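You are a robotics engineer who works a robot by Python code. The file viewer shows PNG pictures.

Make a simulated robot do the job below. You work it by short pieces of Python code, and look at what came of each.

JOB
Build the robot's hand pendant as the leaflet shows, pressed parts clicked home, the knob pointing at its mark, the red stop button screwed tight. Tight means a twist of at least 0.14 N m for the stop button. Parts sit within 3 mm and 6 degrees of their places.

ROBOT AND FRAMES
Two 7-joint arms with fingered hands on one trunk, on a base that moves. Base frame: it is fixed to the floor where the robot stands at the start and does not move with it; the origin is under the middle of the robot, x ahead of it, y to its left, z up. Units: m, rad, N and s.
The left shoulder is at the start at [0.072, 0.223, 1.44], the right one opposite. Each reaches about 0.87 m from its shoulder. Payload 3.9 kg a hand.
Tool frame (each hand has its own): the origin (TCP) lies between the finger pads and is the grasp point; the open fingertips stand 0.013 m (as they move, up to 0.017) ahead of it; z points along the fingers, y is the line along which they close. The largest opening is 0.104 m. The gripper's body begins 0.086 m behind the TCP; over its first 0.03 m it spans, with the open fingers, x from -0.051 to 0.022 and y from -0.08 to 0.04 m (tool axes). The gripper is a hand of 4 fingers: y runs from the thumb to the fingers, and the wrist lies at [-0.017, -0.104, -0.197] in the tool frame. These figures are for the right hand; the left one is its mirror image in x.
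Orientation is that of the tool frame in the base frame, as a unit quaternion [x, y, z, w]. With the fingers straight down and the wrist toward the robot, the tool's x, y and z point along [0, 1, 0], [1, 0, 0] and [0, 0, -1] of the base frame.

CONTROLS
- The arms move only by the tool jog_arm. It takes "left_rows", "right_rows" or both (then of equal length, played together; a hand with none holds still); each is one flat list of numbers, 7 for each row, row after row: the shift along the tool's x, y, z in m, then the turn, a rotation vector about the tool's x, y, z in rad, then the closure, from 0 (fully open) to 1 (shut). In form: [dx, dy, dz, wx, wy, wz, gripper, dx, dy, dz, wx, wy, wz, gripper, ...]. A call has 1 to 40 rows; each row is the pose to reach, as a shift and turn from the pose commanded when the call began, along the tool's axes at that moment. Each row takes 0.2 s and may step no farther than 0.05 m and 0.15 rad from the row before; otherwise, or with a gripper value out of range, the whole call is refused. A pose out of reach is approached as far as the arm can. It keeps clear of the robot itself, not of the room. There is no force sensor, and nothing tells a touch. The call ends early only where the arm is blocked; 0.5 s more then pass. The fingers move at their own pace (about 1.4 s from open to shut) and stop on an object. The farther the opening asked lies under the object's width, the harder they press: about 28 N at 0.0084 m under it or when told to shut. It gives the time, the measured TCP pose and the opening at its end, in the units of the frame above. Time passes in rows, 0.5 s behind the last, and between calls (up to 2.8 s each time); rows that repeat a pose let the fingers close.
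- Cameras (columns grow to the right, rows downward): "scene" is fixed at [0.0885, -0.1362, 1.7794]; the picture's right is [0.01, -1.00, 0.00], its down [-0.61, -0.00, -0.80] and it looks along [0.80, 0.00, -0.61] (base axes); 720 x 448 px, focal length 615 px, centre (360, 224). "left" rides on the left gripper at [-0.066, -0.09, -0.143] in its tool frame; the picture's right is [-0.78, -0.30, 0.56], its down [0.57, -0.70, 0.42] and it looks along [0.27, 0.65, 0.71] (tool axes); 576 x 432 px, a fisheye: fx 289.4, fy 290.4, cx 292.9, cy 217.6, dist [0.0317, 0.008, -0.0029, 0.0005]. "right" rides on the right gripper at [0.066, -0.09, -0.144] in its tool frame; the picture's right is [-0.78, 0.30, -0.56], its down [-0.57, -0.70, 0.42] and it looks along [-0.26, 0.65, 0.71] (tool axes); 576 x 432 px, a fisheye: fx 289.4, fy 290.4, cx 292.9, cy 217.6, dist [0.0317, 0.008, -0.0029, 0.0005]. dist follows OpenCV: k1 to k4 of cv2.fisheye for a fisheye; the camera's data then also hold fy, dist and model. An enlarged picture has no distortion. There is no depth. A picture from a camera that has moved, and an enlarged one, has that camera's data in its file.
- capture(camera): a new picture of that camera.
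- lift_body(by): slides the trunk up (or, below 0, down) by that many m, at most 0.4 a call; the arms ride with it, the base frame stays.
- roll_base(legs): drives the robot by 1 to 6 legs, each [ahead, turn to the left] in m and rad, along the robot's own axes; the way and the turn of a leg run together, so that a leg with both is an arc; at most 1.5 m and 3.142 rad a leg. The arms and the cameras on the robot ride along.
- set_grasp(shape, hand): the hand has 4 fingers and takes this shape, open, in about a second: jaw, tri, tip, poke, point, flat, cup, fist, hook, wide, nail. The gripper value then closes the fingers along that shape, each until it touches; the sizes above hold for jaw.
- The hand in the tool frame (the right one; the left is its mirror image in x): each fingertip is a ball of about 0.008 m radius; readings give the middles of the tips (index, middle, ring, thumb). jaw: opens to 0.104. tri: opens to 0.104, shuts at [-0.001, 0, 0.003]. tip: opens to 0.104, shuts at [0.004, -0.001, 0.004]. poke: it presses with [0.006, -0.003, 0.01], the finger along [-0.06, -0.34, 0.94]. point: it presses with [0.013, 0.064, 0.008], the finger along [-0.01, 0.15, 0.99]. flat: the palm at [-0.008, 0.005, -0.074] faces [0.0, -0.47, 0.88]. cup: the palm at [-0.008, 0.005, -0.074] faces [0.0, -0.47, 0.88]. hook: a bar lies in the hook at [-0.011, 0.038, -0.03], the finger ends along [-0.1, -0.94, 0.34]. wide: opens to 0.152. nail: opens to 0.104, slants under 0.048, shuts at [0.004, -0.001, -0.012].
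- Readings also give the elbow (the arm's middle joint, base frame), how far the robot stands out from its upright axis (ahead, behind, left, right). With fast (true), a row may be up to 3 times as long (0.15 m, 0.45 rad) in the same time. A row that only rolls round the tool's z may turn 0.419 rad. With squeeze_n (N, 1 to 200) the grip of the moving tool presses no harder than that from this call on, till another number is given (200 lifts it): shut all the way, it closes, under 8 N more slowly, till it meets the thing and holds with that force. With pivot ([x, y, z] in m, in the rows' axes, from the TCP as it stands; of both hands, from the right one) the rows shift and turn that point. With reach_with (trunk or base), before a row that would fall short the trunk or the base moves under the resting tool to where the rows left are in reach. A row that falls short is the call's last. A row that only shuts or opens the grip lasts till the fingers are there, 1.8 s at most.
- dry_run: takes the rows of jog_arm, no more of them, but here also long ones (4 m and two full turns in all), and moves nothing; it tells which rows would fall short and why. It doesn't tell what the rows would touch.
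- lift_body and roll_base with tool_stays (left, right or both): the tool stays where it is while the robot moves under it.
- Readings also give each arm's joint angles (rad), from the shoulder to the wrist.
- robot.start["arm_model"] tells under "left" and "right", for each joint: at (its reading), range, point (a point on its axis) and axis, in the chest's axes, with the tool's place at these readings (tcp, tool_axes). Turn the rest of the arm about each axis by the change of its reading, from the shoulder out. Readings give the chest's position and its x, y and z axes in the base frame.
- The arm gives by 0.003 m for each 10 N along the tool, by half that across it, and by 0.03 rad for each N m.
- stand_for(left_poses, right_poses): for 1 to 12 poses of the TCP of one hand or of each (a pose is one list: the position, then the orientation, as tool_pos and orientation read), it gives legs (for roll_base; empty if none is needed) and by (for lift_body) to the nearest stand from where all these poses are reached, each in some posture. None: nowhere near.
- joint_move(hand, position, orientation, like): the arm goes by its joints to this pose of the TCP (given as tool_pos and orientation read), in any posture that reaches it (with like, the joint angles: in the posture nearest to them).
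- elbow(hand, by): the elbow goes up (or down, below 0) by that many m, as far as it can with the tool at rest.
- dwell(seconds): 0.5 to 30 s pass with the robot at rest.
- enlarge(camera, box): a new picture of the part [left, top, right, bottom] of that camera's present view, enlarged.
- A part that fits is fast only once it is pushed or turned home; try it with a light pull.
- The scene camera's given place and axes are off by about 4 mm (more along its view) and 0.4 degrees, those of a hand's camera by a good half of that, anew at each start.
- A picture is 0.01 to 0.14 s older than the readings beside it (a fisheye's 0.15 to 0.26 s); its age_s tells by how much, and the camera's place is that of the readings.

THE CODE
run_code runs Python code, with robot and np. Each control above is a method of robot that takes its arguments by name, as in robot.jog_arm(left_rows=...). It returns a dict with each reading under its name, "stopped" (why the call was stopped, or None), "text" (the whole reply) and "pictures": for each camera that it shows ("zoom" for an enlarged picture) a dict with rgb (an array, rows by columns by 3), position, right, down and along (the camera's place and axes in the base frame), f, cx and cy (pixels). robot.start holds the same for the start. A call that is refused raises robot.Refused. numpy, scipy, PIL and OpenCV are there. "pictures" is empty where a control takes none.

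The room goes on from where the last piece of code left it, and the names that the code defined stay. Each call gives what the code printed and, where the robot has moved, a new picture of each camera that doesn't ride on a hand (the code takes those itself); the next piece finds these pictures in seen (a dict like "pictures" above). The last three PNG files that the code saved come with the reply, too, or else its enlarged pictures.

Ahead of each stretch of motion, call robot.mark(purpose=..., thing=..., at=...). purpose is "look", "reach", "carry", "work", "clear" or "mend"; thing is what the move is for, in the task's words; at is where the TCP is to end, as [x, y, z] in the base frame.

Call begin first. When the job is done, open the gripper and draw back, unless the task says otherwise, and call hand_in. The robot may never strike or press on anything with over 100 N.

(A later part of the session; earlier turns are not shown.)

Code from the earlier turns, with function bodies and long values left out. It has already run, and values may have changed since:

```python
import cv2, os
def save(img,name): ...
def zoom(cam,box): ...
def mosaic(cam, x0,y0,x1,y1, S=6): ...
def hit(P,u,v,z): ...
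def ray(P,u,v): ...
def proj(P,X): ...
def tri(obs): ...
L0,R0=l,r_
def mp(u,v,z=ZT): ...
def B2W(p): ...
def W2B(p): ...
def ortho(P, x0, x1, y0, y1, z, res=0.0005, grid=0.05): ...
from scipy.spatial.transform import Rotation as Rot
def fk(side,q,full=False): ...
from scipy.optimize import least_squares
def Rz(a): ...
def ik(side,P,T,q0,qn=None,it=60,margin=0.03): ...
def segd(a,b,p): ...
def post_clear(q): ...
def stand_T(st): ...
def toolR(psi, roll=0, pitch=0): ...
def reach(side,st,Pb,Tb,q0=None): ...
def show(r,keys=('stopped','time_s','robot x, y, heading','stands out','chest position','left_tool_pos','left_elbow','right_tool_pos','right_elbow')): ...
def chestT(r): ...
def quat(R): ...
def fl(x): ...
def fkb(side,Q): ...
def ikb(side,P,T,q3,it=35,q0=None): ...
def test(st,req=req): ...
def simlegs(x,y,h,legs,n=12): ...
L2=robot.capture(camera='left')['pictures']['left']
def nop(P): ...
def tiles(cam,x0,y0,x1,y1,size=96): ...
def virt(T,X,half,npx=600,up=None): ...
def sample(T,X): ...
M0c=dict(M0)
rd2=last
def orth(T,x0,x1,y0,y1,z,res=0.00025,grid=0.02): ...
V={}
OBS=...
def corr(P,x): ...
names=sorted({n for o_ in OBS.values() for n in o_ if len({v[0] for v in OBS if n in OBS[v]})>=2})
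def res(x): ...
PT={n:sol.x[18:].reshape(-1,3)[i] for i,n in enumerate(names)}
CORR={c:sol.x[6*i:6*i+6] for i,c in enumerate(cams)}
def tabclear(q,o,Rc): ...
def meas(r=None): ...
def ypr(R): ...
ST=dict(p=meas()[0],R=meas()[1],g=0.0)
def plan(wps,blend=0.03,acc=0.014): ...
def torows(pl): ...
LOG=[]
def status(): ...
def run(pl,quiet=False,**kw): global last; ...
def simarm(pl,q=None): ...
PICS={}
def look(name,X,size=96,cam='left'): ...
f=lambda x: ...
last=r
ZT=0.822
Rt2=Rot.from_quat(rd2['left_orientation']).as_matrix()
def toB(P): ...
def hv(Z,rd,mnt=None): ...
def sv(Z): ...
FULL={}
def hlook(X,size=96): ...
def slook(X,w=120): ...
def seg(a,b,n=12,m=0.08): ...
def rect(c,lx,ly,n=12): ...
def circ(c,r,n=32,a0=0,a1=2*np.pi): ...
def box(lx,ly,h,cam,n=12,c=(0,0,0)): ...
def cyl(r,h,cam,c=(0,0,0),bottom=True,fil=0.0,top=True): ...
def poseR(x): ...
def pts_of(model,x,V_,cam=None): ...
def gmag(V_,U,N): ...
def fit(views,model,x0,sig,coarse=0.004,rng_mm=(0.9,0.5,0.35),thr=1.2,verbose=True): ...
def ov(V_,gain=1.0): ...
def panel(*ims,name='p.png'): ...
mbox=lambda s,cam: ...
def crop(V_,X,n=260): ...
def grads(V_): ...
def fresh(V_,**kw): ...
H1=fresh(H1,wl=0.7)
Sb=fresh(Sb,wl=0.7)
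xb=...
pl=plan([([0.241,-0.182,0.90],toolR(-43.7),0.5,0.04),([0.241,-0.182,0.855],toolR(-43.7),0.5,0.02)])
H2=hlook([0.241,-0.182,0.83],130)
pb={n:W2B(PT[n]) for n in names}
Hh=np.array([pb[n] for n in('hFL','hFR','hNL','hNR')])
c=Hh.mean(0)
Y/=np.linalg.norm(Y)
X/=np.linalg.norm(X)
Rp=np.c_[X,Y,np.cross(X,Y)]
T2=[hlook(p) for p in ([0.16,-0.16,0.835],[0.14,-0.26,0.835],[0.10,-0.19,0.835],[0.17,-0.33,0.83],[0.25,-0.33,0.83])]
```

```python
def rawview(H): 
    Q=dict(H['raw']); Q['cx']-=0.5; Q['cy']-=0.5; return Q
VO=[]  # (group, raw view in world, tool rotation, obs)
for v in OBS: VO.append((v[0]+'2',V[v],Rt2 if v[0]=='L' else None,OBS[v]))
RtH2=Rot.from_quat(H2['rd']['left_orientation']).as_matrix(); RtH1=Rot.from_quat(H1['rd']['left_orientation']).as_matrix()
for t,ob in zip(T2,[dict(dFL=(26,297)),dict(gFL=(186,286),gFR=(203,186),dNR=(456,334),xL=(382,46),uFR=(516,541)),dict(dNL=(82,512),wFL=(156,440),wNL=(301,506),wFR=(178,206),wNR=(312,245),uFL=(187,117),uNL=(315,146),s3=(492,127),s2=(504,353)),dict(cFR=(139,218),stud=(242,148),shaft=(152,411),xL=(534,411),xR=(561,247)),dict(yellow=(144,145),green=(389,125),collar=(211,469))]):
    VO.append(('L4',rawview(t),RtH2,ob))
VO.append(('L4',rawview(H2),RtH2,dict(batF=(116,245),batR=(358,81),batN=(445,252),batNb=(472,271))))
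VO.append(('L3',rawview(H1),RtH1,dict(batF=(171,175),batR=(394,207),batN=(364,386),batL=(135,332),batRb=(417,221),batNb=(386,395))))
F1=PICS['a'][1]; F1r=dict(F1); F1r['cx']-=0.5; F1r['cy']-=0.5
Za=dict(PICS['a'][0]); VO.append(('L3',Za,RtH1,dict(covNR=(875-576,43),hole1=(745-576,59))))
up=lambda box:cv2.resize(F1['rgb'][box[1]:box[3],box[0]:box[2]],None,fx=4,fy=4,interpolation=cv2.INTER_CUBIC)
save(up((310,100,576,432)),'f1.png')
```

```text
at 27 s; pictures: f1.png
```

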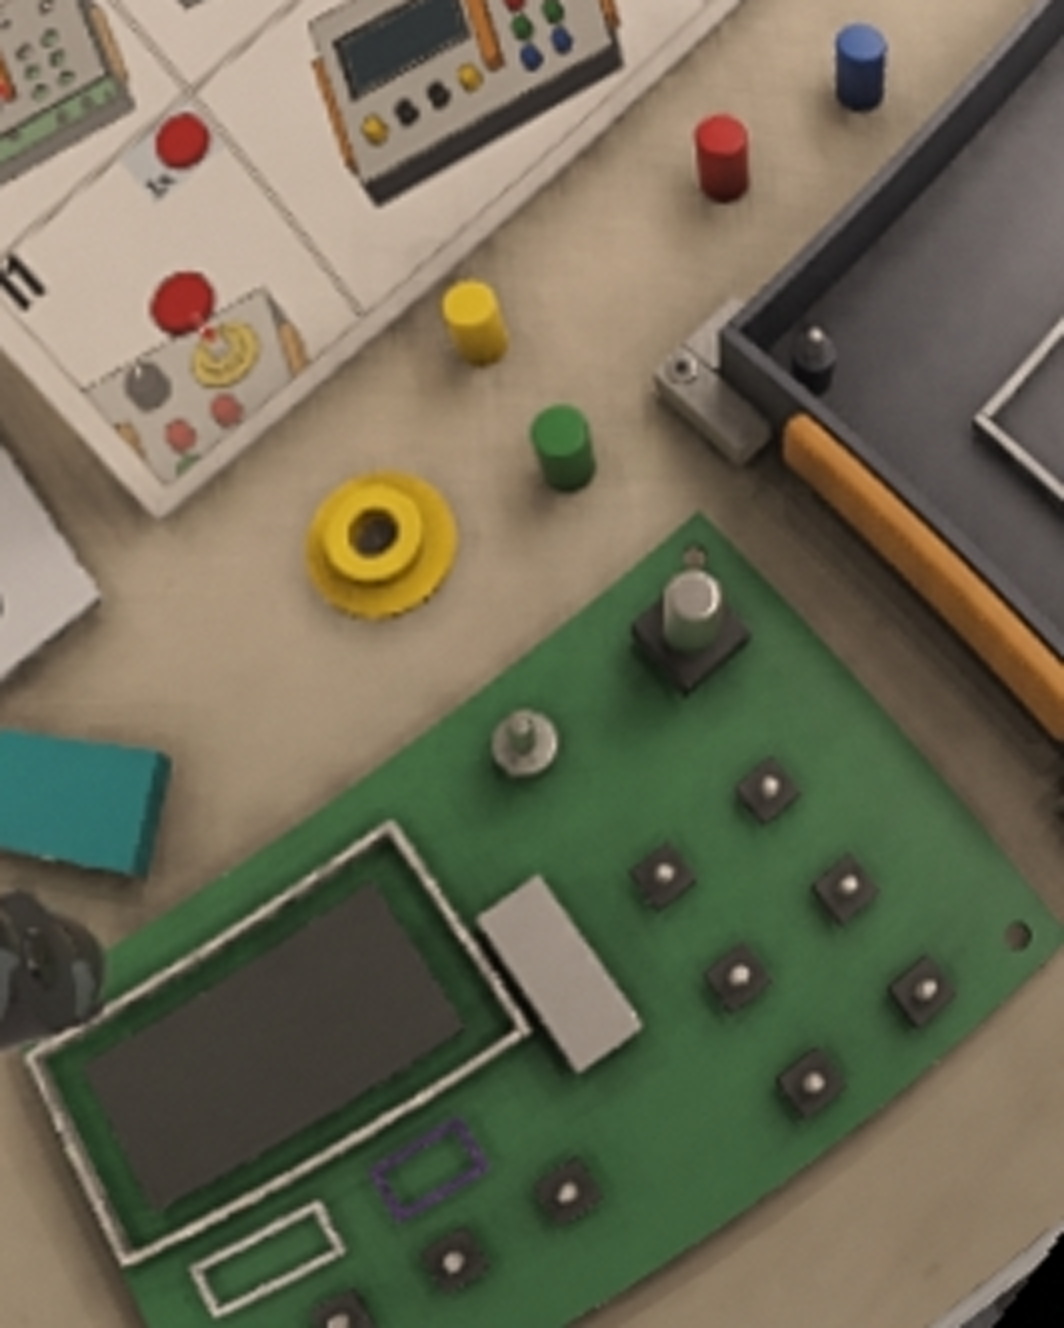

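```python
ob=dict(blue=(861,45),red=(722,135),yellow=(470,302),green=(560,431),collar=(373,531),cFR=(701,511),stud=(692,595),xR=(770,786),xL=(665,872),yR=(850,884),yL=(740,974),zR=(928,988),zL=(815,1082),hNR=(1017,936),s4=(568,1193),s3=(453,1262),gFL=(477,916),gFR=(538,874),gNR=(643,1025),gNL=(580,1073),dFR=(392,818),dNR=(531,1034),dNL=(126,1266),dFL=(23,1056),pFL=(816,332),bFL=(973,419))
VO.append(('L3f',F1r,RtH1,{n:(310+(u+0.5)/4-0.5,100+(v+0.5)/4-0.5) for n,(u,v) in ob.items()}))
def BA(VO,verbose=True):
    names=sorted({n for g,_,_,ob in VO for n in ob if len({g2[:2] for g2,_,_,o2 in VO if n in o2})>=2})
    G=sorted({g[:2] for g,_,_,_ in VO}); ng=len(G)
    X0=np.array([PT[n] if n in PT else tri([(P,*ob[n]) for g,P,_,ob in VO if n in ob])[0] for n in names])
    sg=np.array([[.003]*3+[.005]*3 if g[0]=='S' else [.0017]*3+[.003]*3 if g[0]=='R' else [.0004]*3+[.0008]*3 for g in G])
    idx=[[names.index(n) for n in ob if n in names] for g,P,_,ob in VO]; UV=[np.array([ob[n] for n in ob if n in names]) for g,P,_,ob in VO]
    def res(x,det=False):
        m=x[:6]; E=x[6:6+6*ng].reshape(ng,6); X=x[6+6*ng:].reshape(-1,3); out=[]
        for (g,P,Rt,ob),ii,uv in zip(VO,idx,UV):
            e=E[G.index(g[:2])]
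            if Rt is not None: e=e+np.r_[Rt@m[:3],Rt@m[3:]]
            r_=(proj(corr(P,e),X[ii])-uv)/(0.25 if g.endswith('f') else 0.9 if g[1]=='2' else 1.3)
            if det: print(g,np.sqrt((r_**2).mean()).round(2),[(names[i],q.round(1)) for i,q in zip(ii,r_) if np.abs(q).max()>2.5])
            r_=r_.ravel(); out.append(np.sign(r_)*np.sqrt(4*np.log1p(r_**2/4)))
        out.append((E/sg).ravel()); out.append(m/([.0017]*3+[.003]*3))
        g=lambda n:X[names.index(n)]
        for a_,b_ in [('pFL','pNL'),('pNL','pNR'),('fNL','fNR'),('red','blue'),('green','blue'),('yellow','green'),('scr','scr2'),('batNb','dispNRb'),('rFL','rNL'),('batF','batN'),('batL','batN'),('batR','batN')]:
            out.append([(g(a_)[2]-g(b_)[2])/0.0002])
        return np.concatenate(out)
    s=least_squares(res,np.r_[np.zeros(6+6*ng),X0.ravel()],x_scale=0.001,max_nfev=30)
    res(s.x,True); cov=np.linalg.inv(s.jac.T@s.jac)
    print('mount',s.x[:6]*1000,'+-',np.sqrt(np.diag(cov))[:6]*1000)
    for i,g in enumerate(G): print(g,(s.x[6+6*i:12+6*i]*1000).round(2))
    return s.x[:6],{g:s.x[6+6*i:12+6*i] for i,g in enumerate(G)},{n:s.x[6+6*ng:].reshape(-1,3)[i] for i,n in enumerate(names)}
m_,E_,P_=BA(VO)
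for n in P_: print(n,(W2B(P_[n])*1000).round(1),end=' | ')
```

```text
L2 1.28 [('dNR', array([-3.2, -1.9])), ('batN', array([-6.3,  0.8])), ('batR', array([-4.6,  0.2])), ('collar', array([-1.4, -2.8]))]
R2 0.96 [('bNR', array([-0.9, -3.5]))]
L2 0.93 [('red', array([1. , 2.5])), ('blue', array([-0.2,  2.7]))]
S2 1.01 [('gFL', array([ 5.1, -0.6])), ('gNL', array([-0.6, -2.6])), ('collar', array([-0.6,  2.7])), ('dispNR', array([-0.4, -3.8]))]
S2 0.55 []
R2 0.74 [('pFL', array([4.6, 0.3]))]
L4 0.58 []
L4 1.93 [('gFL', array([-3.8, -0.2])), ('dNR', array([ 4.3, -0.2]))]
L4 1.11 [('wNR', array([-0.4, -4. ]))]
L4 0.46 []
L4 1.24 []
L4 0.36 []
L3 0.85 []
L3 0.22 []
L3f 1.11 [('blue', array([-0.6, -2.5])), ('stud', array([3.6, 0.6])), ('dFL', array([ 2.9, -1.2]))]
mount [-1.7655  1.8462  1.2139  2.9261 -0.936  -0.0628] +- [0.6593 0.6779 1.1924 1.3857 1.2551 1.6535]
L2 [-0.16  0.52  0.03  0.98  0.11 -0.13]
L3 [ 0.25 -1.17 -0.68 -1.31  0.44  0.68]
L4 [ 0.01  0.63  0.59  0.46 -0.3  -0.55]
R2 [-1.6   0.75  1.77 -1.41 -0.3  -1.89]
S2 [-0.87 -0.8  -2.13  3.07 -3.88  0.42]
bFL [ 157.7 -440.   830. ] | bFR [ 157.8 -501.7  830.1] | bNL [ 115.8 -440.1  829.6] | bNR [ 116.4 -501.9  829.5] | batF [ 272.2 -177.5  833.8] | batL [ 247.2 -153.8  833.7] | batN [ 209.9 -193.1  833.8] | batNb [ 209.9 -192.8  823. ] | batR [ 234.6 -216.8  833.9] | batRb [ 234.4 -216.9  823.5] | blue [ 252.  -510.2  843.2] | cFL [ 196.1 -140.4  833.6] | cFR [ 193.7 -371.2  823.3] | cNR [  53.2 -370.2  822.9] | collar [ 247.7 -300.2  831.5] | covNR [ 290.1 -225.1  829.2] | dFL [ 179.9 -145.3  841.7] | dFR [ 179.  -259.2  836.2] | dNL [ 117.7 -145.3  841.7] | dNR [ 116.6 -257.8  835.8] | dispFR [ 250.  -108.4  831.8] | dispNR [ 192.5 -110.2  833.9] | dispNRb [ 193.9 -108.3  823. ] | fNL [  50.1 -394.2  833.6] | fNR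 [  51.1 -657.2  833.7] | gFL [ 145.9 -262.4  837.4] | gFR [ 145.7 -279.8  837.1] | gNL [ 102.4 -262.1  837.2] | gNR [ 102.5 -279.8  836.6] | green [ 228.8 -354.3  843.2] | hFL [ 186.8 -150.7  834.1] | hFR [ 185.4 -361.3  823.4] | hNL [  62.9 -150.6  835.1] | hNR [  61.8 -360.5  823.8] | hole1 [ 313.6 -189.   830.3] | pFL [ 198.5 -419.9  846.9] | pNL [  75.2 -420.1  846.9] | pNR [  75.8 -631.2  846.9] | rFL [ 216.1 -401.2  850.5] | rNL [  57.3 -401.7  850.5] | red [ 262.3 -454.3  843.1] | ring [ 137.3 -580.4  830.1] | s1 [  80.9 -157.5  843.5] | s2 [  80.8 -186.4  841.3] | s3 [  80.7 -216.2  839.5] | s4 [  80.5 -245.9  838.2] | scr [  38.6 -206.3  822.2] | scr2 [173.8 -46.8 822.2] | shaft [ 173.6 -297.2  850.6] | stud [ 169.2 -347.1  854.1] | uFL [ 109.9 -209.   833.7] | uFR [ 109.8 -232.7  832.4] | uNL [  95.5 -209.   833.8] | uNR [  95.5 -233.2  832.9] | wFL [ 110.3 -158.4  836.3] | wFR [ 110.1 -194.   834.4] | wNL [  96.  -158.5  836.6] | wNR [  95.7 -194.5  834.8] | xL [ 127.9 -303.8  835.4] | xR [ 127.6 -335.5  833.7] | yL [  98.1 -303.7  835.6] | yR [  97.8 -335.4  833.9] | yellow [ 276.8 -363.4  843.2] | zL [  68.2 -303.3  835.5] | zR [  67.9 -335.1  833.9] |
at 27 s; pictures: none, as the robot has not moved
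```

```python
MNT=m_.copy(); CORR['S']=E_['S2']; PT.update(P_); ZT=0.8225
SM=toB(corr(M0c,CORR['S'])); SM['cx']-=0.5; SM['cy']-=0.5
def rehv(H,**kw): 
    Z=dict(H['raw']); Z['rgb']=H['rgb']; Q=hv(Z,H['rd']); Q.update(kw); return Q
BAT=[0.035,0.055,0.011]
for H in (H1,H2): xb2=fit([rehv(H,wl=0.7)],mbox,[0.242,-0.185,ZT,*xb[3:6],*BAT],[.01,.01,0,.1,0,0,0,0,0],rng_mm=(1.5,1,0.5,0.3))
def off(): return meas()[0]-ST['p']
def goto_meas(p): return np.array(p)-off()
Rg=toolR(np.degrees(xb2[3]))
tgt=goto_meas([xb2[0],xb2[1],ZT+0.0135])
run(plan([(tgt+[0,0,0.010],Rg,0.5,0.01),(tgt,Rg,0.5,0.006)]))
def grip(g,n=None,rows=1,quiet=False):
    kw={} if n is None else dict(squeeze_n=n)
    return run([(ST['p'],ST['R'],g)]*rows,quiet=quiet,**kw)
grip(1.0,12)
H3=hlook([*xb2[:2],0.83],130); H3['wl']=0.7
xb3=fit([H3],mbox,xb2,[.01,.01,0,.1,0,0,0,0,0],rng_mm=(1.5,1,0.5,0.3))
def intool(x,H=None):
    p,R=meas(H['rd'] if H else None); return R.T@(x[:3]-p),R.T@poseR(x)
print(intool(xb3)[0]*1000)
panel(H3)
```

```text
fit [ 240.44 -184.06  822.5 ] deg [-43.75   0.     0.  ] shape [35. 55. 11.] ['60/60 0.12mm']
fit [ 241.93 -185.59  822.5 ] deg [-43.59   0.     0.  ] shape [35. 55. 11.] ['43/72 0.07mm']
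t 27.8 stop None | meas [ 240.3 -185.6  834.3] [-43.7  -0.    0.2] | cmd [ 241.7 -184.7  834.3] [-43.6   0.    0. ] | gap 0.0515 | elbow [ 0.004 -0.078  1.334] chest z 1.4384 
  q [-0.075, 1.3, -1.11, 1.524, 0.595, 0.215, 0.297] tips [[-10.1, 33.8, 4.2], [10.8, 33.7, 3.9], [30.1, -7.5, -54.0], [0.0, -34.5, 2.7]]
t 29.1 stop None | meas [ 240.3 -185.6  834.4] [-43.7  -0.    0.3] | cmd [ 241.7 -184.7  834.3] [-43.6   0.    0. ] | gap 0.0311 | elbow [ 0.004 -0.081  1.336] chest z 1.4384 
  q [-0.075, 1.3, -1.108, 1.524, 0.595, 0.213, 0.297] tips [[-9.6, 21.7, 4.4], [11.6, 19.7, 3.6], [30.3, -6.5, -54.5], [-0.2, -26.7, 2.5]]
fit [ 239.21 -181.87  822.5 ] deg [-40.75   0.     0.  ] shape [35. 55. 11.] ['37/72 0.08mm']
[ 1.9871 -3.2818 11.9182]
at 29 s; pictures: scene, p.png
```

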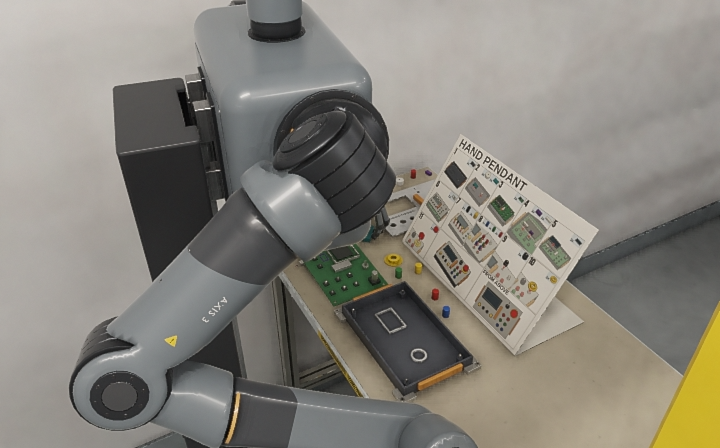

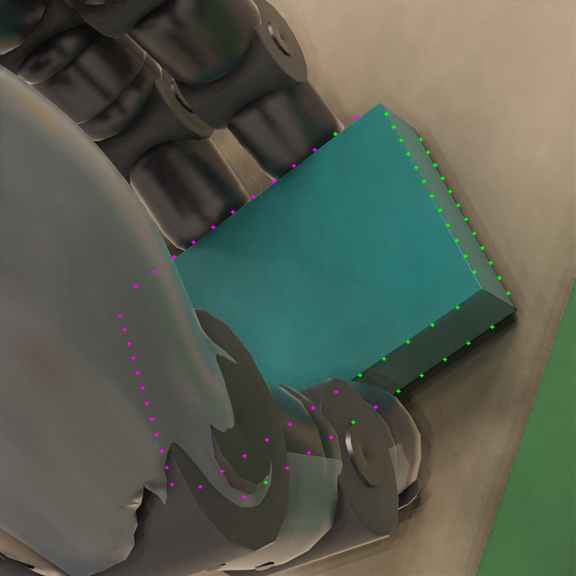

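```python
T3=[hlook(p) for p in ([0.14,-0.26,0.835],[0.10,-0.19,0.835],[0.17,-0.33,0.83],[0.25,-0.33,0.83])]
panel(*[t['rgb'] for t in T3[:2]],name='p1.png'); panel(*[t['rgb'] for t in T3[2:]],name='p2.png')
H3=fresh(H3,wl=0.7)
xb3=fit([H3],mbox,xb3,[.01,.01,.003,.1,.05,.05,0,0,0],rng_mm=(1.5,1,0.5,0.3)); panel(H3,name='p3.png')
```

```text
fit [ 240.13 -182.11  820.91] deg [-40.8    0.14  -0.08] shape [35. 55. 11.] ['45/72 0.02mm']
at 29 s; pictures: p1.png, p2.png, p3.png
```

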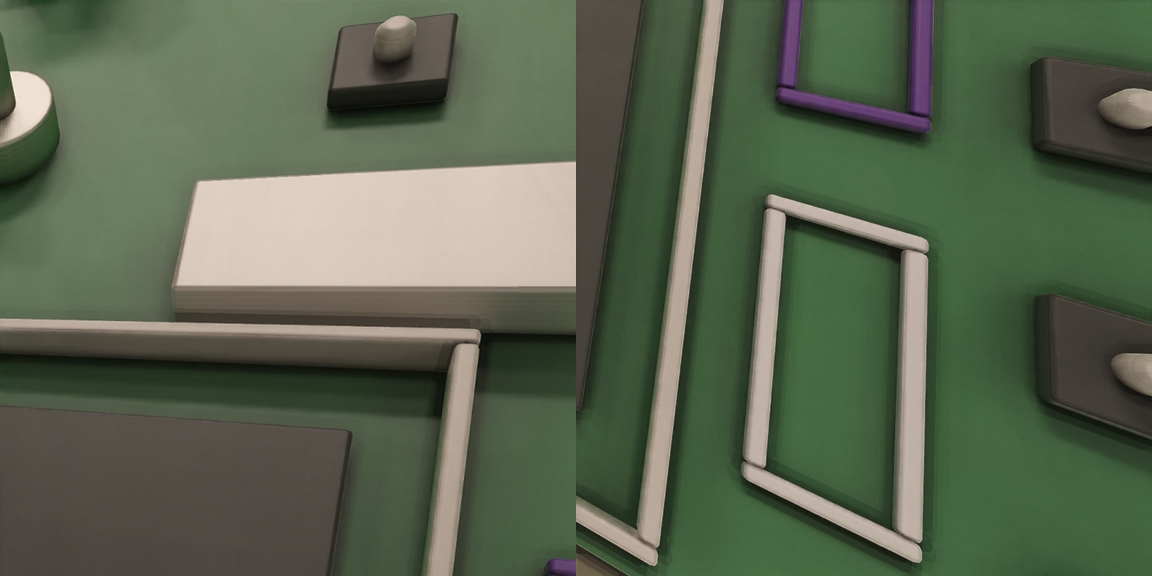

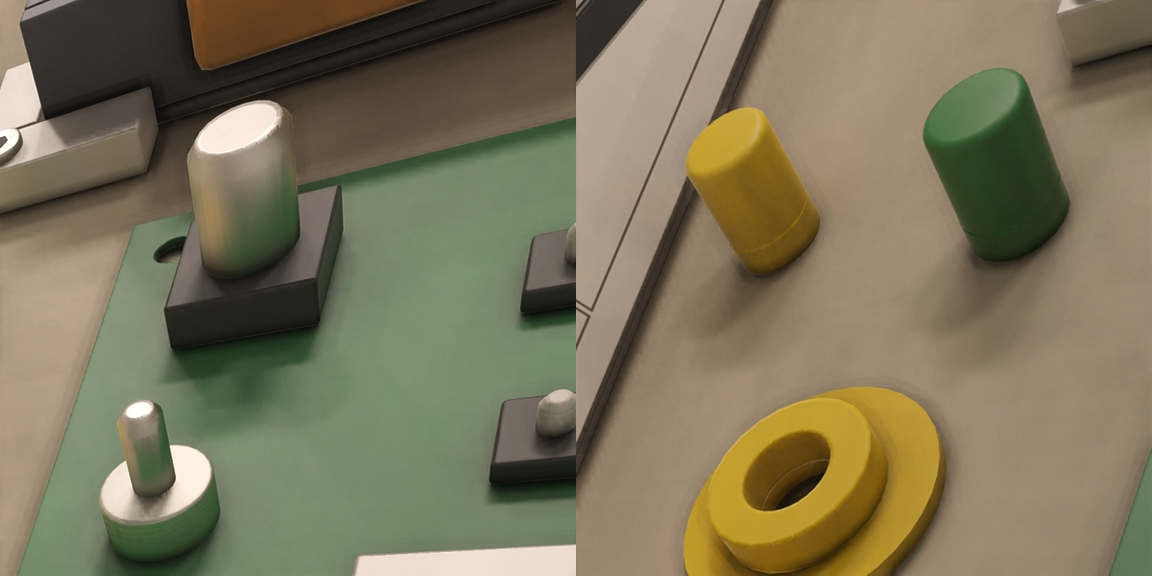

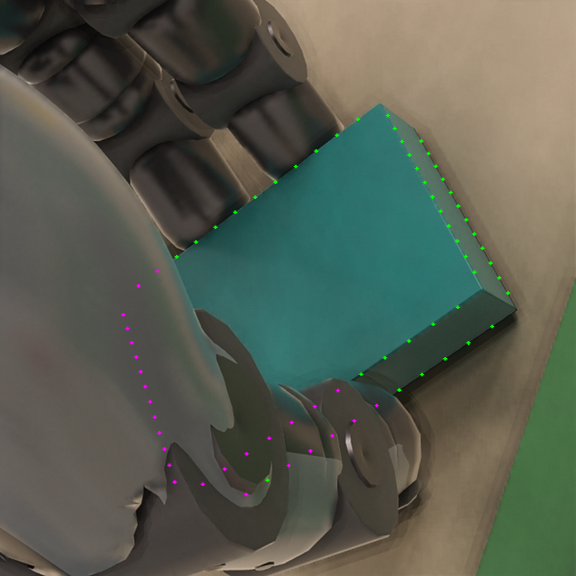

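```python
RtH3=Rot.from_quat(H3['rd']['left_orientation']).as_matrix()
ob3=[dict(gFL=(174,289),gFR=(196,182),dNR=(481,332),xL=(395,24)),dict(dNL=(81,563),wFL=(166,471),wNL=(344,558),wFR=(190,197),wNR=(352,243),uFL=(201,95),uNL=(354,128)),dict(cFR=(134,227),stud=(240,127),shaft=(142,409),xL=(559,398)),dict(yellow=(151,141),green=(397,108),collar=(210,470))]
for t,ob in zip(T3,ob3): VO.append(('L5',rawview(t),RtH3,ob))
m_,E_,P_=BA(VO)
c4=W2B(T2[0]['raw']['position']+E_['L4'][:3]); c5=W2B(T3[0]['raw']['position']+E_['L5'][:3])
print('visual',(c5-c4)*1000,'picture',(W2B(T3[0]['raw']['position'])-W2B(T2[0]['raw']['position']))*1000,'reading',(meas(H3['rd'])[0]-meas(H2['rd'])[0])*1000,'cmd',(LOG[-1][0]['p']-LOG[-3][0]['p'])*1000)
print(H2['rd']['chest position'],H3['rd']['chest position'])
```

```text
L2 1.33 [('dNR', array([-3.1, -2.9])), ('batN', array([-6.2,  0.8])), ('batR', array([-4.5,  0.2]))]
R2 0.96 [('bNR', array([-0.9, -3.5]))]
L2 0.93 [('blue', array([-0.1,  2.7]))]
S2 1.05 [('gFL', array([ 4.6, -0.6])), ('gFR', array([0. , 2.9])), ('gNL', array([-0.6, -2.6])), ('wFL', array([2.7, 0.1])), ('collar', array([-0.6,  3.2])), ('dispNR', array([-0.4, -3.7]))]
S2 0.55 []
R2 0.79 [('wNR', array([-2.6, -0.8])), ('pFL', array([4.6, 0.3]))]
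L4 0.59 []
L4 1.19 [('gFL', array([-3. , -0.2]))]
L4 0.83 [('dNL', array([-0. ,  2.7]))]
L4 0.35 []
L4 1.08 []
L4 0.36 []
L3 0.88 []
L3 0.21 []
L3f 1.24 [('blue', array([-0.6, -2.6])), ('stud', array([3.7, 0.4])), ('gFL', array([0.3, 2.9])), ('dNR', array([-1.6, -2.9])), ('dFL', array([ 3. , -1.2]))]
L5 0.49 []
L5 0.57 []
L5 0.61 []
L5 0.74 []
mount [-2.3701  1.9763  1.1796  2.1545 -0.7617  0.3224] +- [0.6113 0.6275 1.1915 1.3453 1.2258 1.6353]
L2 [-0.25  0.53 -0.02  1.01  0.31 -0.17]
L3 [ 0.44 -1.32 -0.73 -1.32  0.28  0.6 ]
L4 [ 0.53  0.    0.41  0.26 -0.67 -0.74]
L5 [-0.58  0.77  0.28  0.06  0.43  0.28]
R2 [-1.91  0.32  1.67 -1.87 -0.5  -2.34]
S2 [-1.59 -0.54 -2.09  2.5  -4.05 -0.01]
visual [ -0.7699  -2.9012 -22.1279] picture [  0.4393  -2.3015 -22.    ] reading [ -0.9202  -2.6913 -22.3   ] cmd [  0.7428  -2.6592 -20.7   ]
[0.7944, 0.0154, 1.4385] [0.7942, 0.0156, 1.4384]
at 29 s; pictures: none, as the robot has not moved
```

```python
MNT=m_.copy(); CORR['S']=E_['S2']; PT.update(P_)
SM=toB(corr(M0c,CORR['S'])); SM['cx']-=0.5; SM['cy']-=0.5
REL=[]
def addrel(Z,rd):
    Rt=Rot.from_quat(rd['left_orientation']).as_matrix()
    REL.append((Rt.T@(Z['position']-rd['left_tool_pos']),Rot.from_matrix(Rt.T@np.c_[Z['right'],Z['down'],Z['along']])))
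for Z,rd in ((L0,robot.start),(L2,rd2),(H1['raw'],H1['rd']),(H2['raw'],H2['rd']),(H3['raw'],H3['rd'])): addrel(Z,rd)
print(np.array([r_[0] for r_ in REL])*1000)
def hv(Z,rd,mnt=None):
    m=MNT if mnt is None else mnt
    Rt=Rot.from_quat(rd['left_orientation']).as_matrix()
    t=np.mean([r_[0] for r_ in REL],0); Rm=Rot.concatenate([r_[1] for r_ in REL]).mean()
    A=Rot.concatenate([Rot.from_matrix(Rt)*Rm,Rot.from_matrix(np.c_[Z['right'],Z['down'],Z['along']])]).mean(weights=[1,1.5]).as_matrix()
    Y=dict(Z); Y['position']=0.45*Z['position']+0.55*(np.array(rd['left_tool_pos'])+Rt@t); Y['right'],Y['down'],Y['along']=A.T
    Q=toB(corr(Y,np.r_[Rt@m[:3],Rt@m[3:]])); Q['cx']-=0.5; Q['cy']-=0.5; Q['rd']=rd; Q['raw']=nop(Z); return Q
def hlook(X,size=96,**kw):
    key=last['time_s']; rd={k:v for k,v in last.items() if k not in('pictures','text')}
    if FULL.get('t')!=key:
        FULL['F']=robot.capture(camera='left')['pictures']['left']; FULL['t']=key; addrel(FULL['F'],rd)
    F=hv(FULL['F'],rd); u=proj(F,np.array(X,float)); x0=np.clip(u[0]-size/2,0,576-size); y0=np.clip(u[1]-size/2,0,432-size)
    H=hv(zoom('left',[x0,y0,x0+size,y0+size]),rd); H.update(kw); return H
VB={}
for v in V:
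    e=E_[v[0]+'2'].copy()
    if v[0]=='L': e=e+np.r_[Rt2@MNT[:3],Rt2@MNT[3:]]
    VB[v]=toB(corr(V[v],e))
mframe=lambda s,cam:rect([0,0,0],s[0],s[1])+rect([0,0,0],s[0]+2*s[2],s[1]+2*s[2])
mring=lambda s,cam:[circ([0,0,0],s[0]),circ([0,0,0],s[1])]
vs=[crop(VB[v],[0.137,-0.471,0.83],330) for v in('Lc','Rc','Sc')]
xf=fit(vs,mframe,[0.137,-0.471,0.830,0,0,0,0.036,0.056,0.003],[.01,.01,.003,.05,0,0,.002,.002,.001],coarse=0.002)
vr=[crop(VB[v],[0.137,-0.58,0.83],200) for v in('Rc','Sc')]
xr=fit(vr,mring,[0.1373,-0.5804,0.830,0,0,0,0.0125,0.016],[.01,.01,.001,0,0,0,.002,.002],coarse=0.002)
panel(*vs,*vr)
```

```text
[[ -64.3745  -90.8879 -143.6376]
 [ -66.0348  -91.1591 -144.5   ]
 [ -65.9371  -91.2017 -144.2705]
 [ -66.5009  -91.3821 -143.4047]
 [ -65.3167  -90.9547 -143.5113]]
fit [ 137.44 -471.25  830.19] deg [0.19 0.   0.  ] shape [35.99 55.88  2.87] ['96/96 0.07mm', '92/96 0.15mm', '96/96 0.05mm']
fit [ 137.71 -580.94  830.7 ] deg [0. 0. 0.] shape [12.3  15.92] ['64/64 0.07mm', '64/64 0.04mm']
at 29 s; pictures: p.png
```

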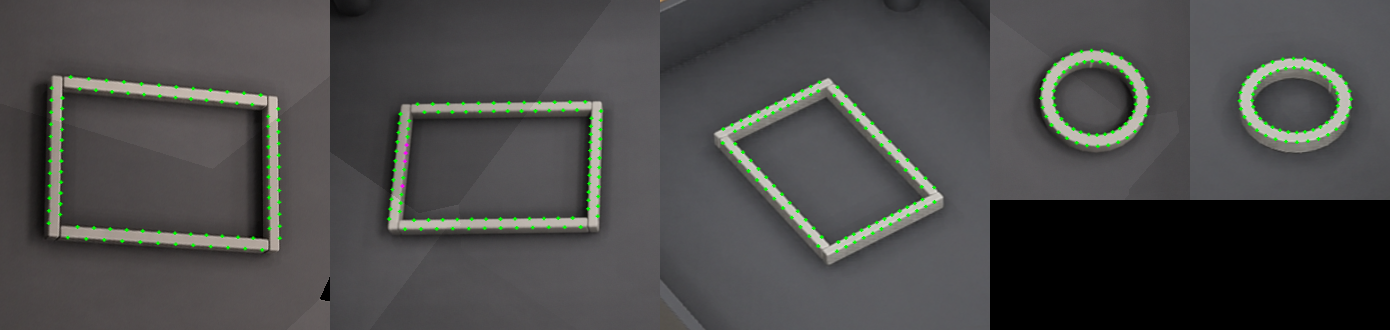

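```python
H3=rehv(H3,wl=0.7); xb3=fit([H3],mbox,xb3,[.01,.01,.003,.1,.05,.05,0,0,0],rng_mm=(0.8,0.5,0.3))
tp,Rp_=intool(xb3,H3); print(tp*1000)
def tool_for(pos,yaw,tp,Rp_,level=False):
    """tool pose that puts the held part (tp,Rp_ in the tool frame) at pos, yaw"""
    Rt=Rz(yaw)@Rp_.T
    if not level: Rt=toolR(ypr(Rt)[0])
    return np.array(pos)-Rt@tp,Rt
pt,Rt=tool_for([xf[0],xf[1],0.830+0.010],xf[3],tp,Rp_)
robot.mark(purpose='carry',thing='teal battery into its frame in the case',at=fl(B2W(pt-[0,0,0.013])))
pl=plan([(ST['p']+[0,0,0.02],ST['R'],1,0.008),(ST['p']+[0,-0.01,0.065],ST['R'],1,0.03),([pt[0]+0.01,pt[1]+0.02,0.90],Rt,1,0.04),(pt+[0,0,0.012],Rt,1,0.02),(pt,Rt,1,0.008)])
sm=simarm(pl); print(len(pl),sm[-1],max(s[1] for s in sm))
run(pl)
```

```text
fit [ 239.66 -182.85  821.13] deg [-40.83   0.12  -0.13] shape [35. 55. 11.] ['45/72 0.02mm']
[ 1.5955 -2.2762 13.2861]
16 (array([-0.9245, -0.2409, -0.4209,  1.7598, -0.8067, -0.3858,  0.5354]), np.float64(3.5209914272817144e-08), array([-0.2486, -0.4167,  1.2394])) 1.1005617880717859e-07
t 32.8 stop None | meas [ 138.3 -473.7  853.5] [-2.7  0.1  0.1] | cmd [ 139.6 -473.   853.3] [-2.7  0.   0. ] | gap 0.0284 | elbow [-0.226 -0.305  1.215] chest z 1.4379 
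  q [-0.761, 0.162, -0.606, 1.761, -0.909, -0.59, 1.073] tips [[-9.1, 20.9, 4.0], [11.6, 19.7, 3.6], [30.1, -3.8, -64.6], [-0.4, -25.5, 3.2]]
at 33 s; pictures: scene
```

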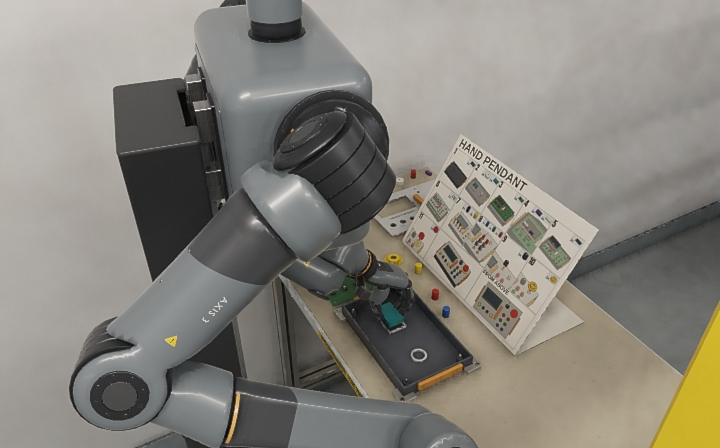

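```python
def held_x(tp,Rp_,shape):
    p,R=meas(); Rr=R@Rp_; yaw=np.arctan2(Rr[1,0],Rr[0,0]); t=Rot.from_matrix(Rz(-yaw)@Rr).as_rotvec()
    return np.r_[p+R@tp,yaw,t[0],t[1],shape]
xh0=held_x(tp,Rp_,BAT)
H4=hlook(xh0[:3]-[0,0,0.003],140,wl=0.7); S4=slook(xh0[:3]); 
xh=fit([H4],mbox,xh0,[.005,.005,.003,.05,.05,.05,0,0,0],rng_mm=(1,0.5,0.3))
print(intool(xh)[0]*1000)
H4b=fresh(H4,wl=1.3); xf4=fit([H4b],mframe,xf,[.005,.005,0,.02,0,0,0,0,0],coarse=0.003,rng_mm=(0.6,0.4,0.3)); H4['ov']+=H4b['ov']
panel(H4,S4)
```

```text
fit [ 137.1  -472.98  839.48] deg [ 0.9  -0.26 -0.19] shape [35. 55. 11.] ['41/72 0.05mm']
[ 0.6424 -1.2288 14.0193]
fit [ 138.01 -473.97  830.19] deg [0.1 0.  0. ] shape [35.99 55.88  2.87] ['40/96 0.06mm']
at 33 s; pictures: p.png
```

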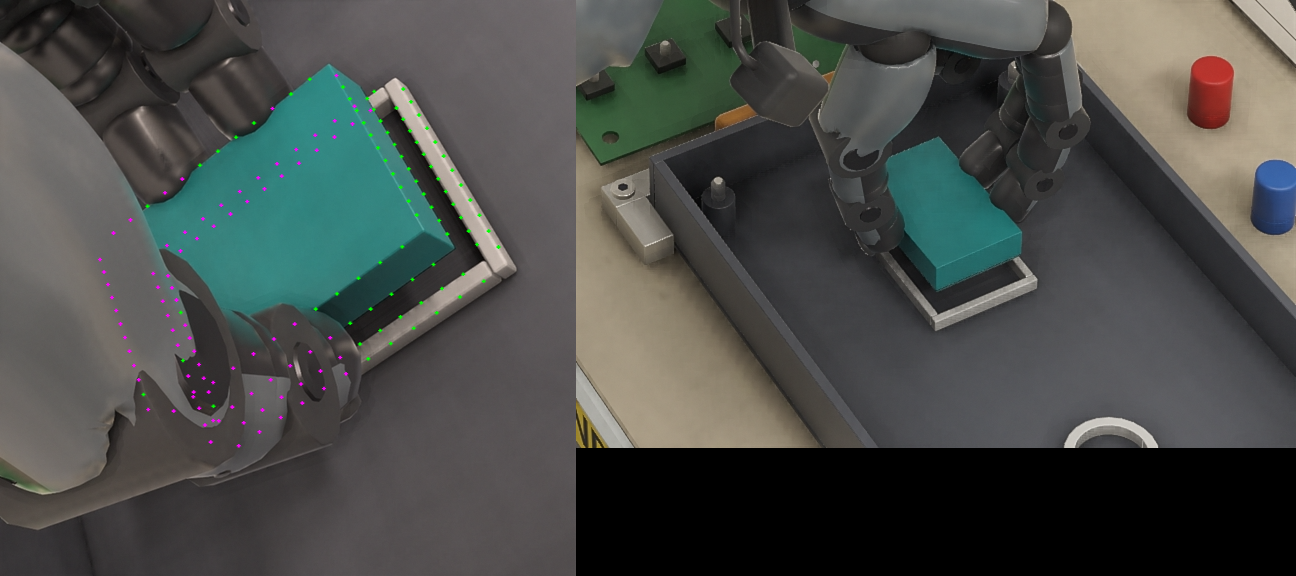

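```python
def register(V_,model,x,sig=(.004,.004,.001,.01,0,0),coarse=0.003,wl=1.3,rng_mm=(0.6,0.4,0.3)):
    Q=fresh(V_,wl=wl); xx=fit([Q],model,x,list(sig)+[0]*(len(x)-6),coarse=coarse,rng_mm=rng_mm)
    R=poseR(x)@poseR(xx).T
    O=fresh(V_); O['position']=x[:3]+R@(V_['position']-xx[:3])
    for k in('right','down','along'): O[k]=R@V_[k]
    O['ov']=Q['ov']; O['shift']=x[:3]-xx[:3]; return O
H4r=register(H4,mframe,xf); S4r=register(S4,mframe,xf,sig=(.002,.002,0,0,0,0),coarse=0.001); S4r['wl']=0.7
x0=xh.copy(); x0[:3]+=H4r['shift']
for vs in ([H4r],[S4r],[H4r,S4r]):
    xx=fit([fresh(v) for v in vs],mbox,x0,[.005,.005,.003,.05,.05,.05,0,0,0],rng_mm=(1,0.5,0.3),coarse=0.002); print('   rel',(xx[:3]-xf[:3])*1000)
```

```text
fit [ 138.42 -473.77  829.23] deg [0.11 0.   0.  ] shape [35.99 55.88  2.87] ['40/96 0.05mm']
fit [ 137.44 -471.64  830.19] deg [0.19 0.   0.  ] shape [35.99 55.88  2.87] ['52/96 0.18mm']
fit [ 136.09 -470.47  840.5 ] deg [ 0.99 -0.25 -0.16] shape [35. 55. 11.] ['41/72 0.05mm']
   rel [-1.3558  0.7814 10.3105]
fit [ 136.53 -469.46  839.53] deg [ 1.22 -0.52 -0.16] shape [35. 55. 11.] ['59/72 0.12mm']
   rel [-0.9083  1.7931  9.3393]
fit [ 135.77 -470.64  840.97] deg [ 1.09 -0.51 -0.07] shape [35. 55. 11.] ['39/72 0.05mm', '59/72 0.13mm']
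   rel [-1.6683  0.6101 10.7787]
at 33 s; pictures: none, as the robot has not moved
```

```python
def nudge(d,dyaw=0,about=None,v=0.005,g=None,quiet=False,dtilt=None):
    p,R=ST['p'],ST['R']; Rr=Rz(np.radians(dyaw))
    if dtilt is not None: Rr=Rr@Rot.from_rotvec(np.radians([dtilt[0],dtilt[1],0])).as_matrix()
    c=p if about is None else p+R@about
    return run(plan([(c+Rr@(p-c)+np.array(d)/1000,Rr@R,ST['g'] if g is None else g,v)]),quiet=quiet)
tp,Rp_=intool(xh)
nudge([1.5,-0.7,-9],-0.85,tp)
```

```text
t 33.7 stop None | meas [ 140.5 -473.8  843.4] [-3.6  0.   0. ] | cmd [ 141.1 -473.7  844.3] [-3.5  0.   0. ] | gap 0.0284 | elbow [-0.214 -0.29   1.21 ] chest z 1.4385 
  q [-0.71, 0.218, -0.637, 1.723, -0.915, -0.602, 1.15] tips [[-9.1, 20.9, 4.0], [11.6, 19.7, 3.6], [30.1, -3.8, -64.6], [-0.4, -25.5, 3.2]]
at 34 s; pictures: scene
```

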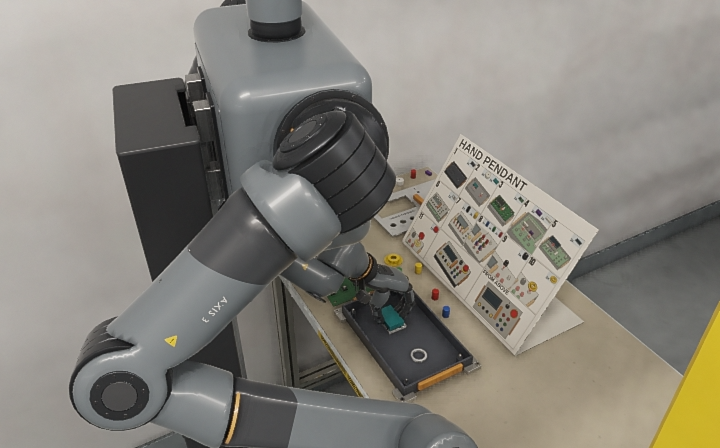

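```python
def relfit(tm,xt,pm,shape,tp,Rp_,size=140,wlp=0.7,wlt=1.3,scene=True,psig=(.005,.005,.002,.05,.05,.05),at=None,tsig=(.004,.004,.001,.01,0,0),name='p.png'):
    x0=held_x(tp,Rp_,shape); at=x0[:3] if at is None else at
    H=hlook(at,size); vs=[register(H,tm,xt,sig=tsig,wl=wlt,coarse=0.004)]
    if scene: vs.append(register(slook(at),tm,xt,sig=(.002,.002,0,0,0,0),coarse=0.001,wl=wlt))
    x0[:3]+=vs[0]['shift']; out=[]
    for v in vs:
        v['wl']=wlp
        xx=fit([v],pm,x0,list(psig)+[0]*len(shape),rng_mm=(1,0.5,0.3),coarse=0.002); print('   rel',((xx[:3]-xt[:3])*1000).round(2),'yaw',np.degrees(xx[3]-xt[3]).round(2)); out.append(xx)
        if len(out)==1: x0=xx.copy(); psig=list(psig); psig[2]=0
    panel(*vs,name=name); return out,vs
out,vs=relfit(mframe,xf,mbox,BAT,tp,Rp_)
```

```text
fit [ 137.45 -474.64  830.63] deg [-0.05  0.    0.  ] shape [35.99 55.88  2.87] ['28/96 0.07mm']
fit [ 137.43 -471.64  830.19] deg [0.19 0.   0.  ] shape [35.99 55.88  2.87] ['44/96 0.15mm']
fit [ 138.81 -469.32  828.94] deg [ 0.23 -0.21 -0.44] shape [35. 55. 11.] ['41/72 0.04mm']
   rel [ 1.37  1.94 -1.25] yaw 0.04
fit [ 138.35 -468.95  828.94] deg [ 0.43 -0.5  -0.41] shape [35. 55. 11.] ['54/72 0.14mm']
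   rel [ 0.9   2.3  -1.25] yaw 0.24
at 34 s; pictures: p.png
```

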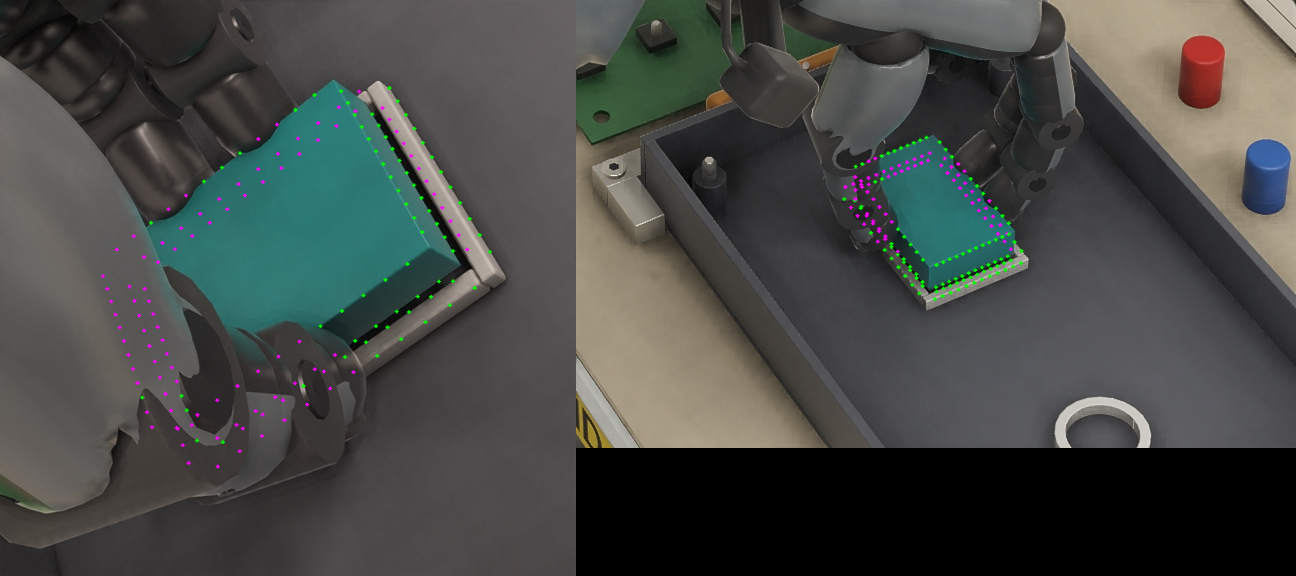

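```python
p=ST['p']; R=ST['R']
run(plan([(p+[-0.0003,-0.0012,0],R,1,0.002)])+[(p+[-0.0003,-0.0012,-z],R,1) for z in(0.001,0.002,0.003)])
out,vs=relfit(mframe,xf,mbox,BAT,tp,Rp_)
```

```text
t 35.0 stop None | meas [ 140.9 -474.1  842.1] [-3.6  0.   0. ] | cmd [ 140.8 -474.9  841.3] [-3.5  0.   0. ] | gap 0.0284 | elbow [-0.211 -0.29   1.208] chest z 1.4385 
  q [-0.703, 0.215, -0.635, 1.714, -0.913, -0.6, 1.15] tips [[-9.1, 20.9, 4.0], [11.6, 19.7, 3.6], [30.1, -3.8, -64.6], [-0.4, -25.5, 3.2]]
fit [ 138.83 -474.    829.02] deg [-0.11  0.    0.  ] shape [35.99 55.88  2.87] ['37/96 0.02mm']
fit [ 137.5  -470.8   830.19] deg [0.19 0.   0.  ] shape [35.99 55.88  2.87] ['31/96 0.15mm']
fit [ 138.22 -471.76  828.89] deg [ 0.27 -3.05 -0.07] shape [35. 55. 11.] ['43/72 0.06mm']
   rel [ 0.78 -0.5  -1.31] yaw 0.08
fit [ 138.27 -472.51  828.89] deg [ 0.41 -3.    0.25] shape [35. 55. 11.] ['56/72 0.12mm']
   rel [ 0.83 -1.26 -1.31] yaw 0.22
at 35 s; pictures: scene, p.png
```

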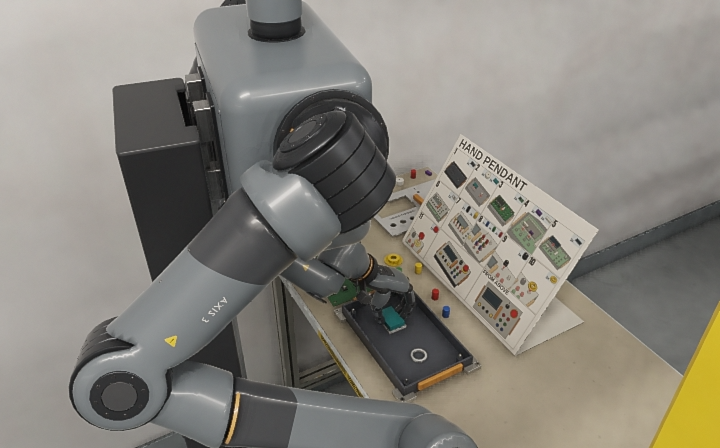

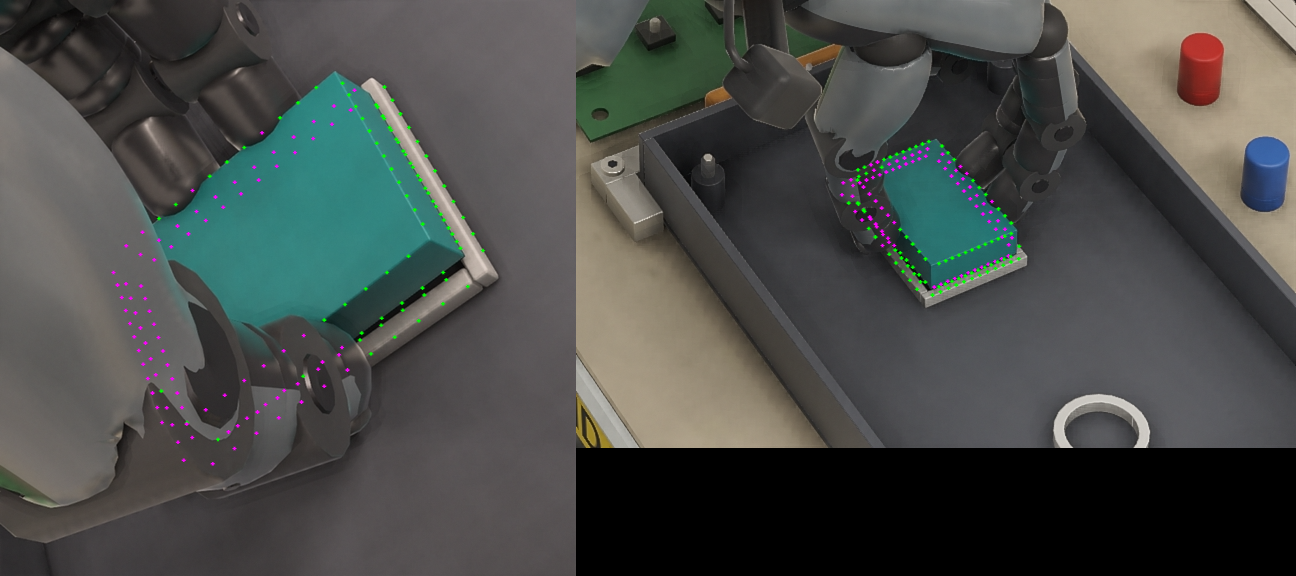

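```python
p=ST['p']; R=ST['R']
run([(p+[-0.0003,0.0007,0],R,1),(p+[-0.0004,0.0013,0],R,1),(p+[-0.0004,0.0013,-0.001],R,1)])
out,vs=relfit(mframe,xf,mbox,BAT,tp,Rp_)
```

```text
t 35.9 stop None | meas [ 141.4 -473.1  841.8] [-3.6  0.   0. ] | cmd [ 140.4 -473.6  840.3] [-3.5  0.   0. ] | gap 0.0285 | elbow [-0.214 -0.288  1.209] chest z 1.4385 
  q [-0.705, 0.215, -0.634, 1.71, -0.918, -0.595, 1.155] tips [[-9.1, 20.9, 4.0], [10.7, 18.8, 4.7], [30.1, -3.8, -64.6], [-0.4, -25.5, 3.2]]
fit [ 137.79 -473.29  830.78] deg [0.15 0.   0.  ] shape [35.99 55.88  2.87] ['27/96 0.05mm']
fit [ 137.45 -471.65  830.19] deg [0.19 0.   0.  ] shape [35.99 55.88  2.87] ['39/96 0.11mm']
fit [ 137.92 -470.92  828.35] deg [ 0.36 -2.46  0.54] shape [35. 55. 11.] ['40/72 0.08mm']
   rel [ 0.47  0.34 -1.84] yaw 0.17
fit [ 137.9  -470.42  828.35] deg [ 0.14 -1.14 -0.39] shape [35. 55. 11.] ['55/72 0.12mm']
   rel [ 0.46  0.84 -1.84] yaw -0.05
at 36 s; pictures: scene, p.png
```

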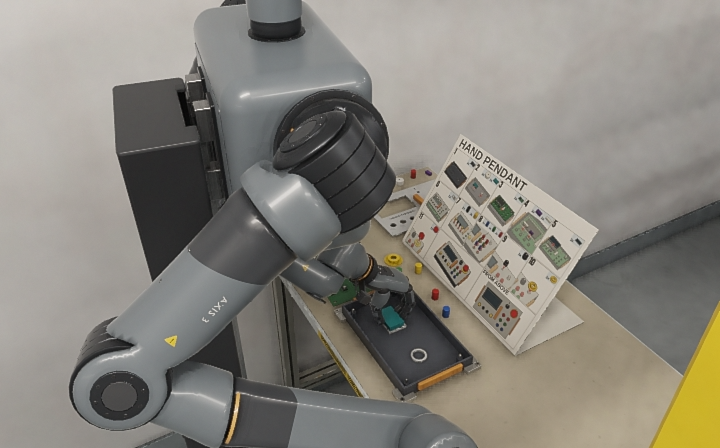

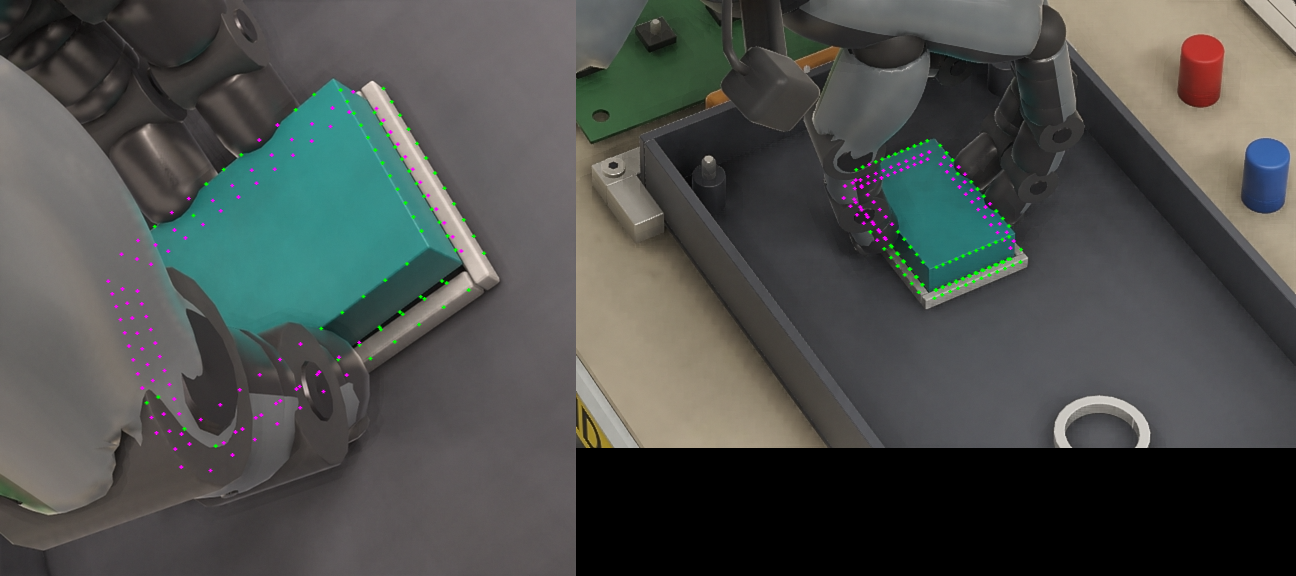

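```python
p=ST['p']; R=ST['R']
run([(p+[-0.0005,-0.0002,0],R,1),(p+[-0.001,-0.0003,0],R,1),(p+[-0.001,-0.0003,0],R,1)])
out,vs=relfit(mframe,xf,mbox,BAT,tp,Rp_,name='p1.png')
```

```text
t 36.6 stop None | meas [ 139.3 -473.   841.2] [-3.6  0.   0. ] | cmd [ 139.4 -473.9  840.3] [-3.5  0.   0. ] | gap 0.0279 | elbow [-0.212 -0.294  1.208] chest z 1.4385 
  q [-0.709, 0.213, -0.634, 1.71, -0.923, -0.593, 1.159] tips [[-9.1, 20.9, 4.0], [11.2, 20.4, 4.4], [30.1, -3.8, -64.6], [-0.4, -25.5, 3.2]]
fit [ 138.83 -470.91  831.97] deg [0.23 0.   0.  ] shape [35.99 55.88  2.87] ['37/96 0.09mm']
fit [ 136.74 -471.81  830.19] deg [0.19 0.   0.  ] shape [35.99 55.88  2.87] ['43/96 0.16mm']
fit [ 136.33 -473.35  825.64] deg [ 0.08 -0.03 -0.49] shape [35. 55. 11.] ['40/72 0.06mm']
   rel [-1.12 -2.1  -4.55] yaw -0.11
fit [ 139.25 -474.39  825.64] deg [-0.06 -0.59 -0.5 ] shape [35. 55. 11.] ['30/72 0.07mm']
   rel [ 1.81 -3.14 -4.55] yaw -0.26
at 37 s; pictures: scene, p1.png
```

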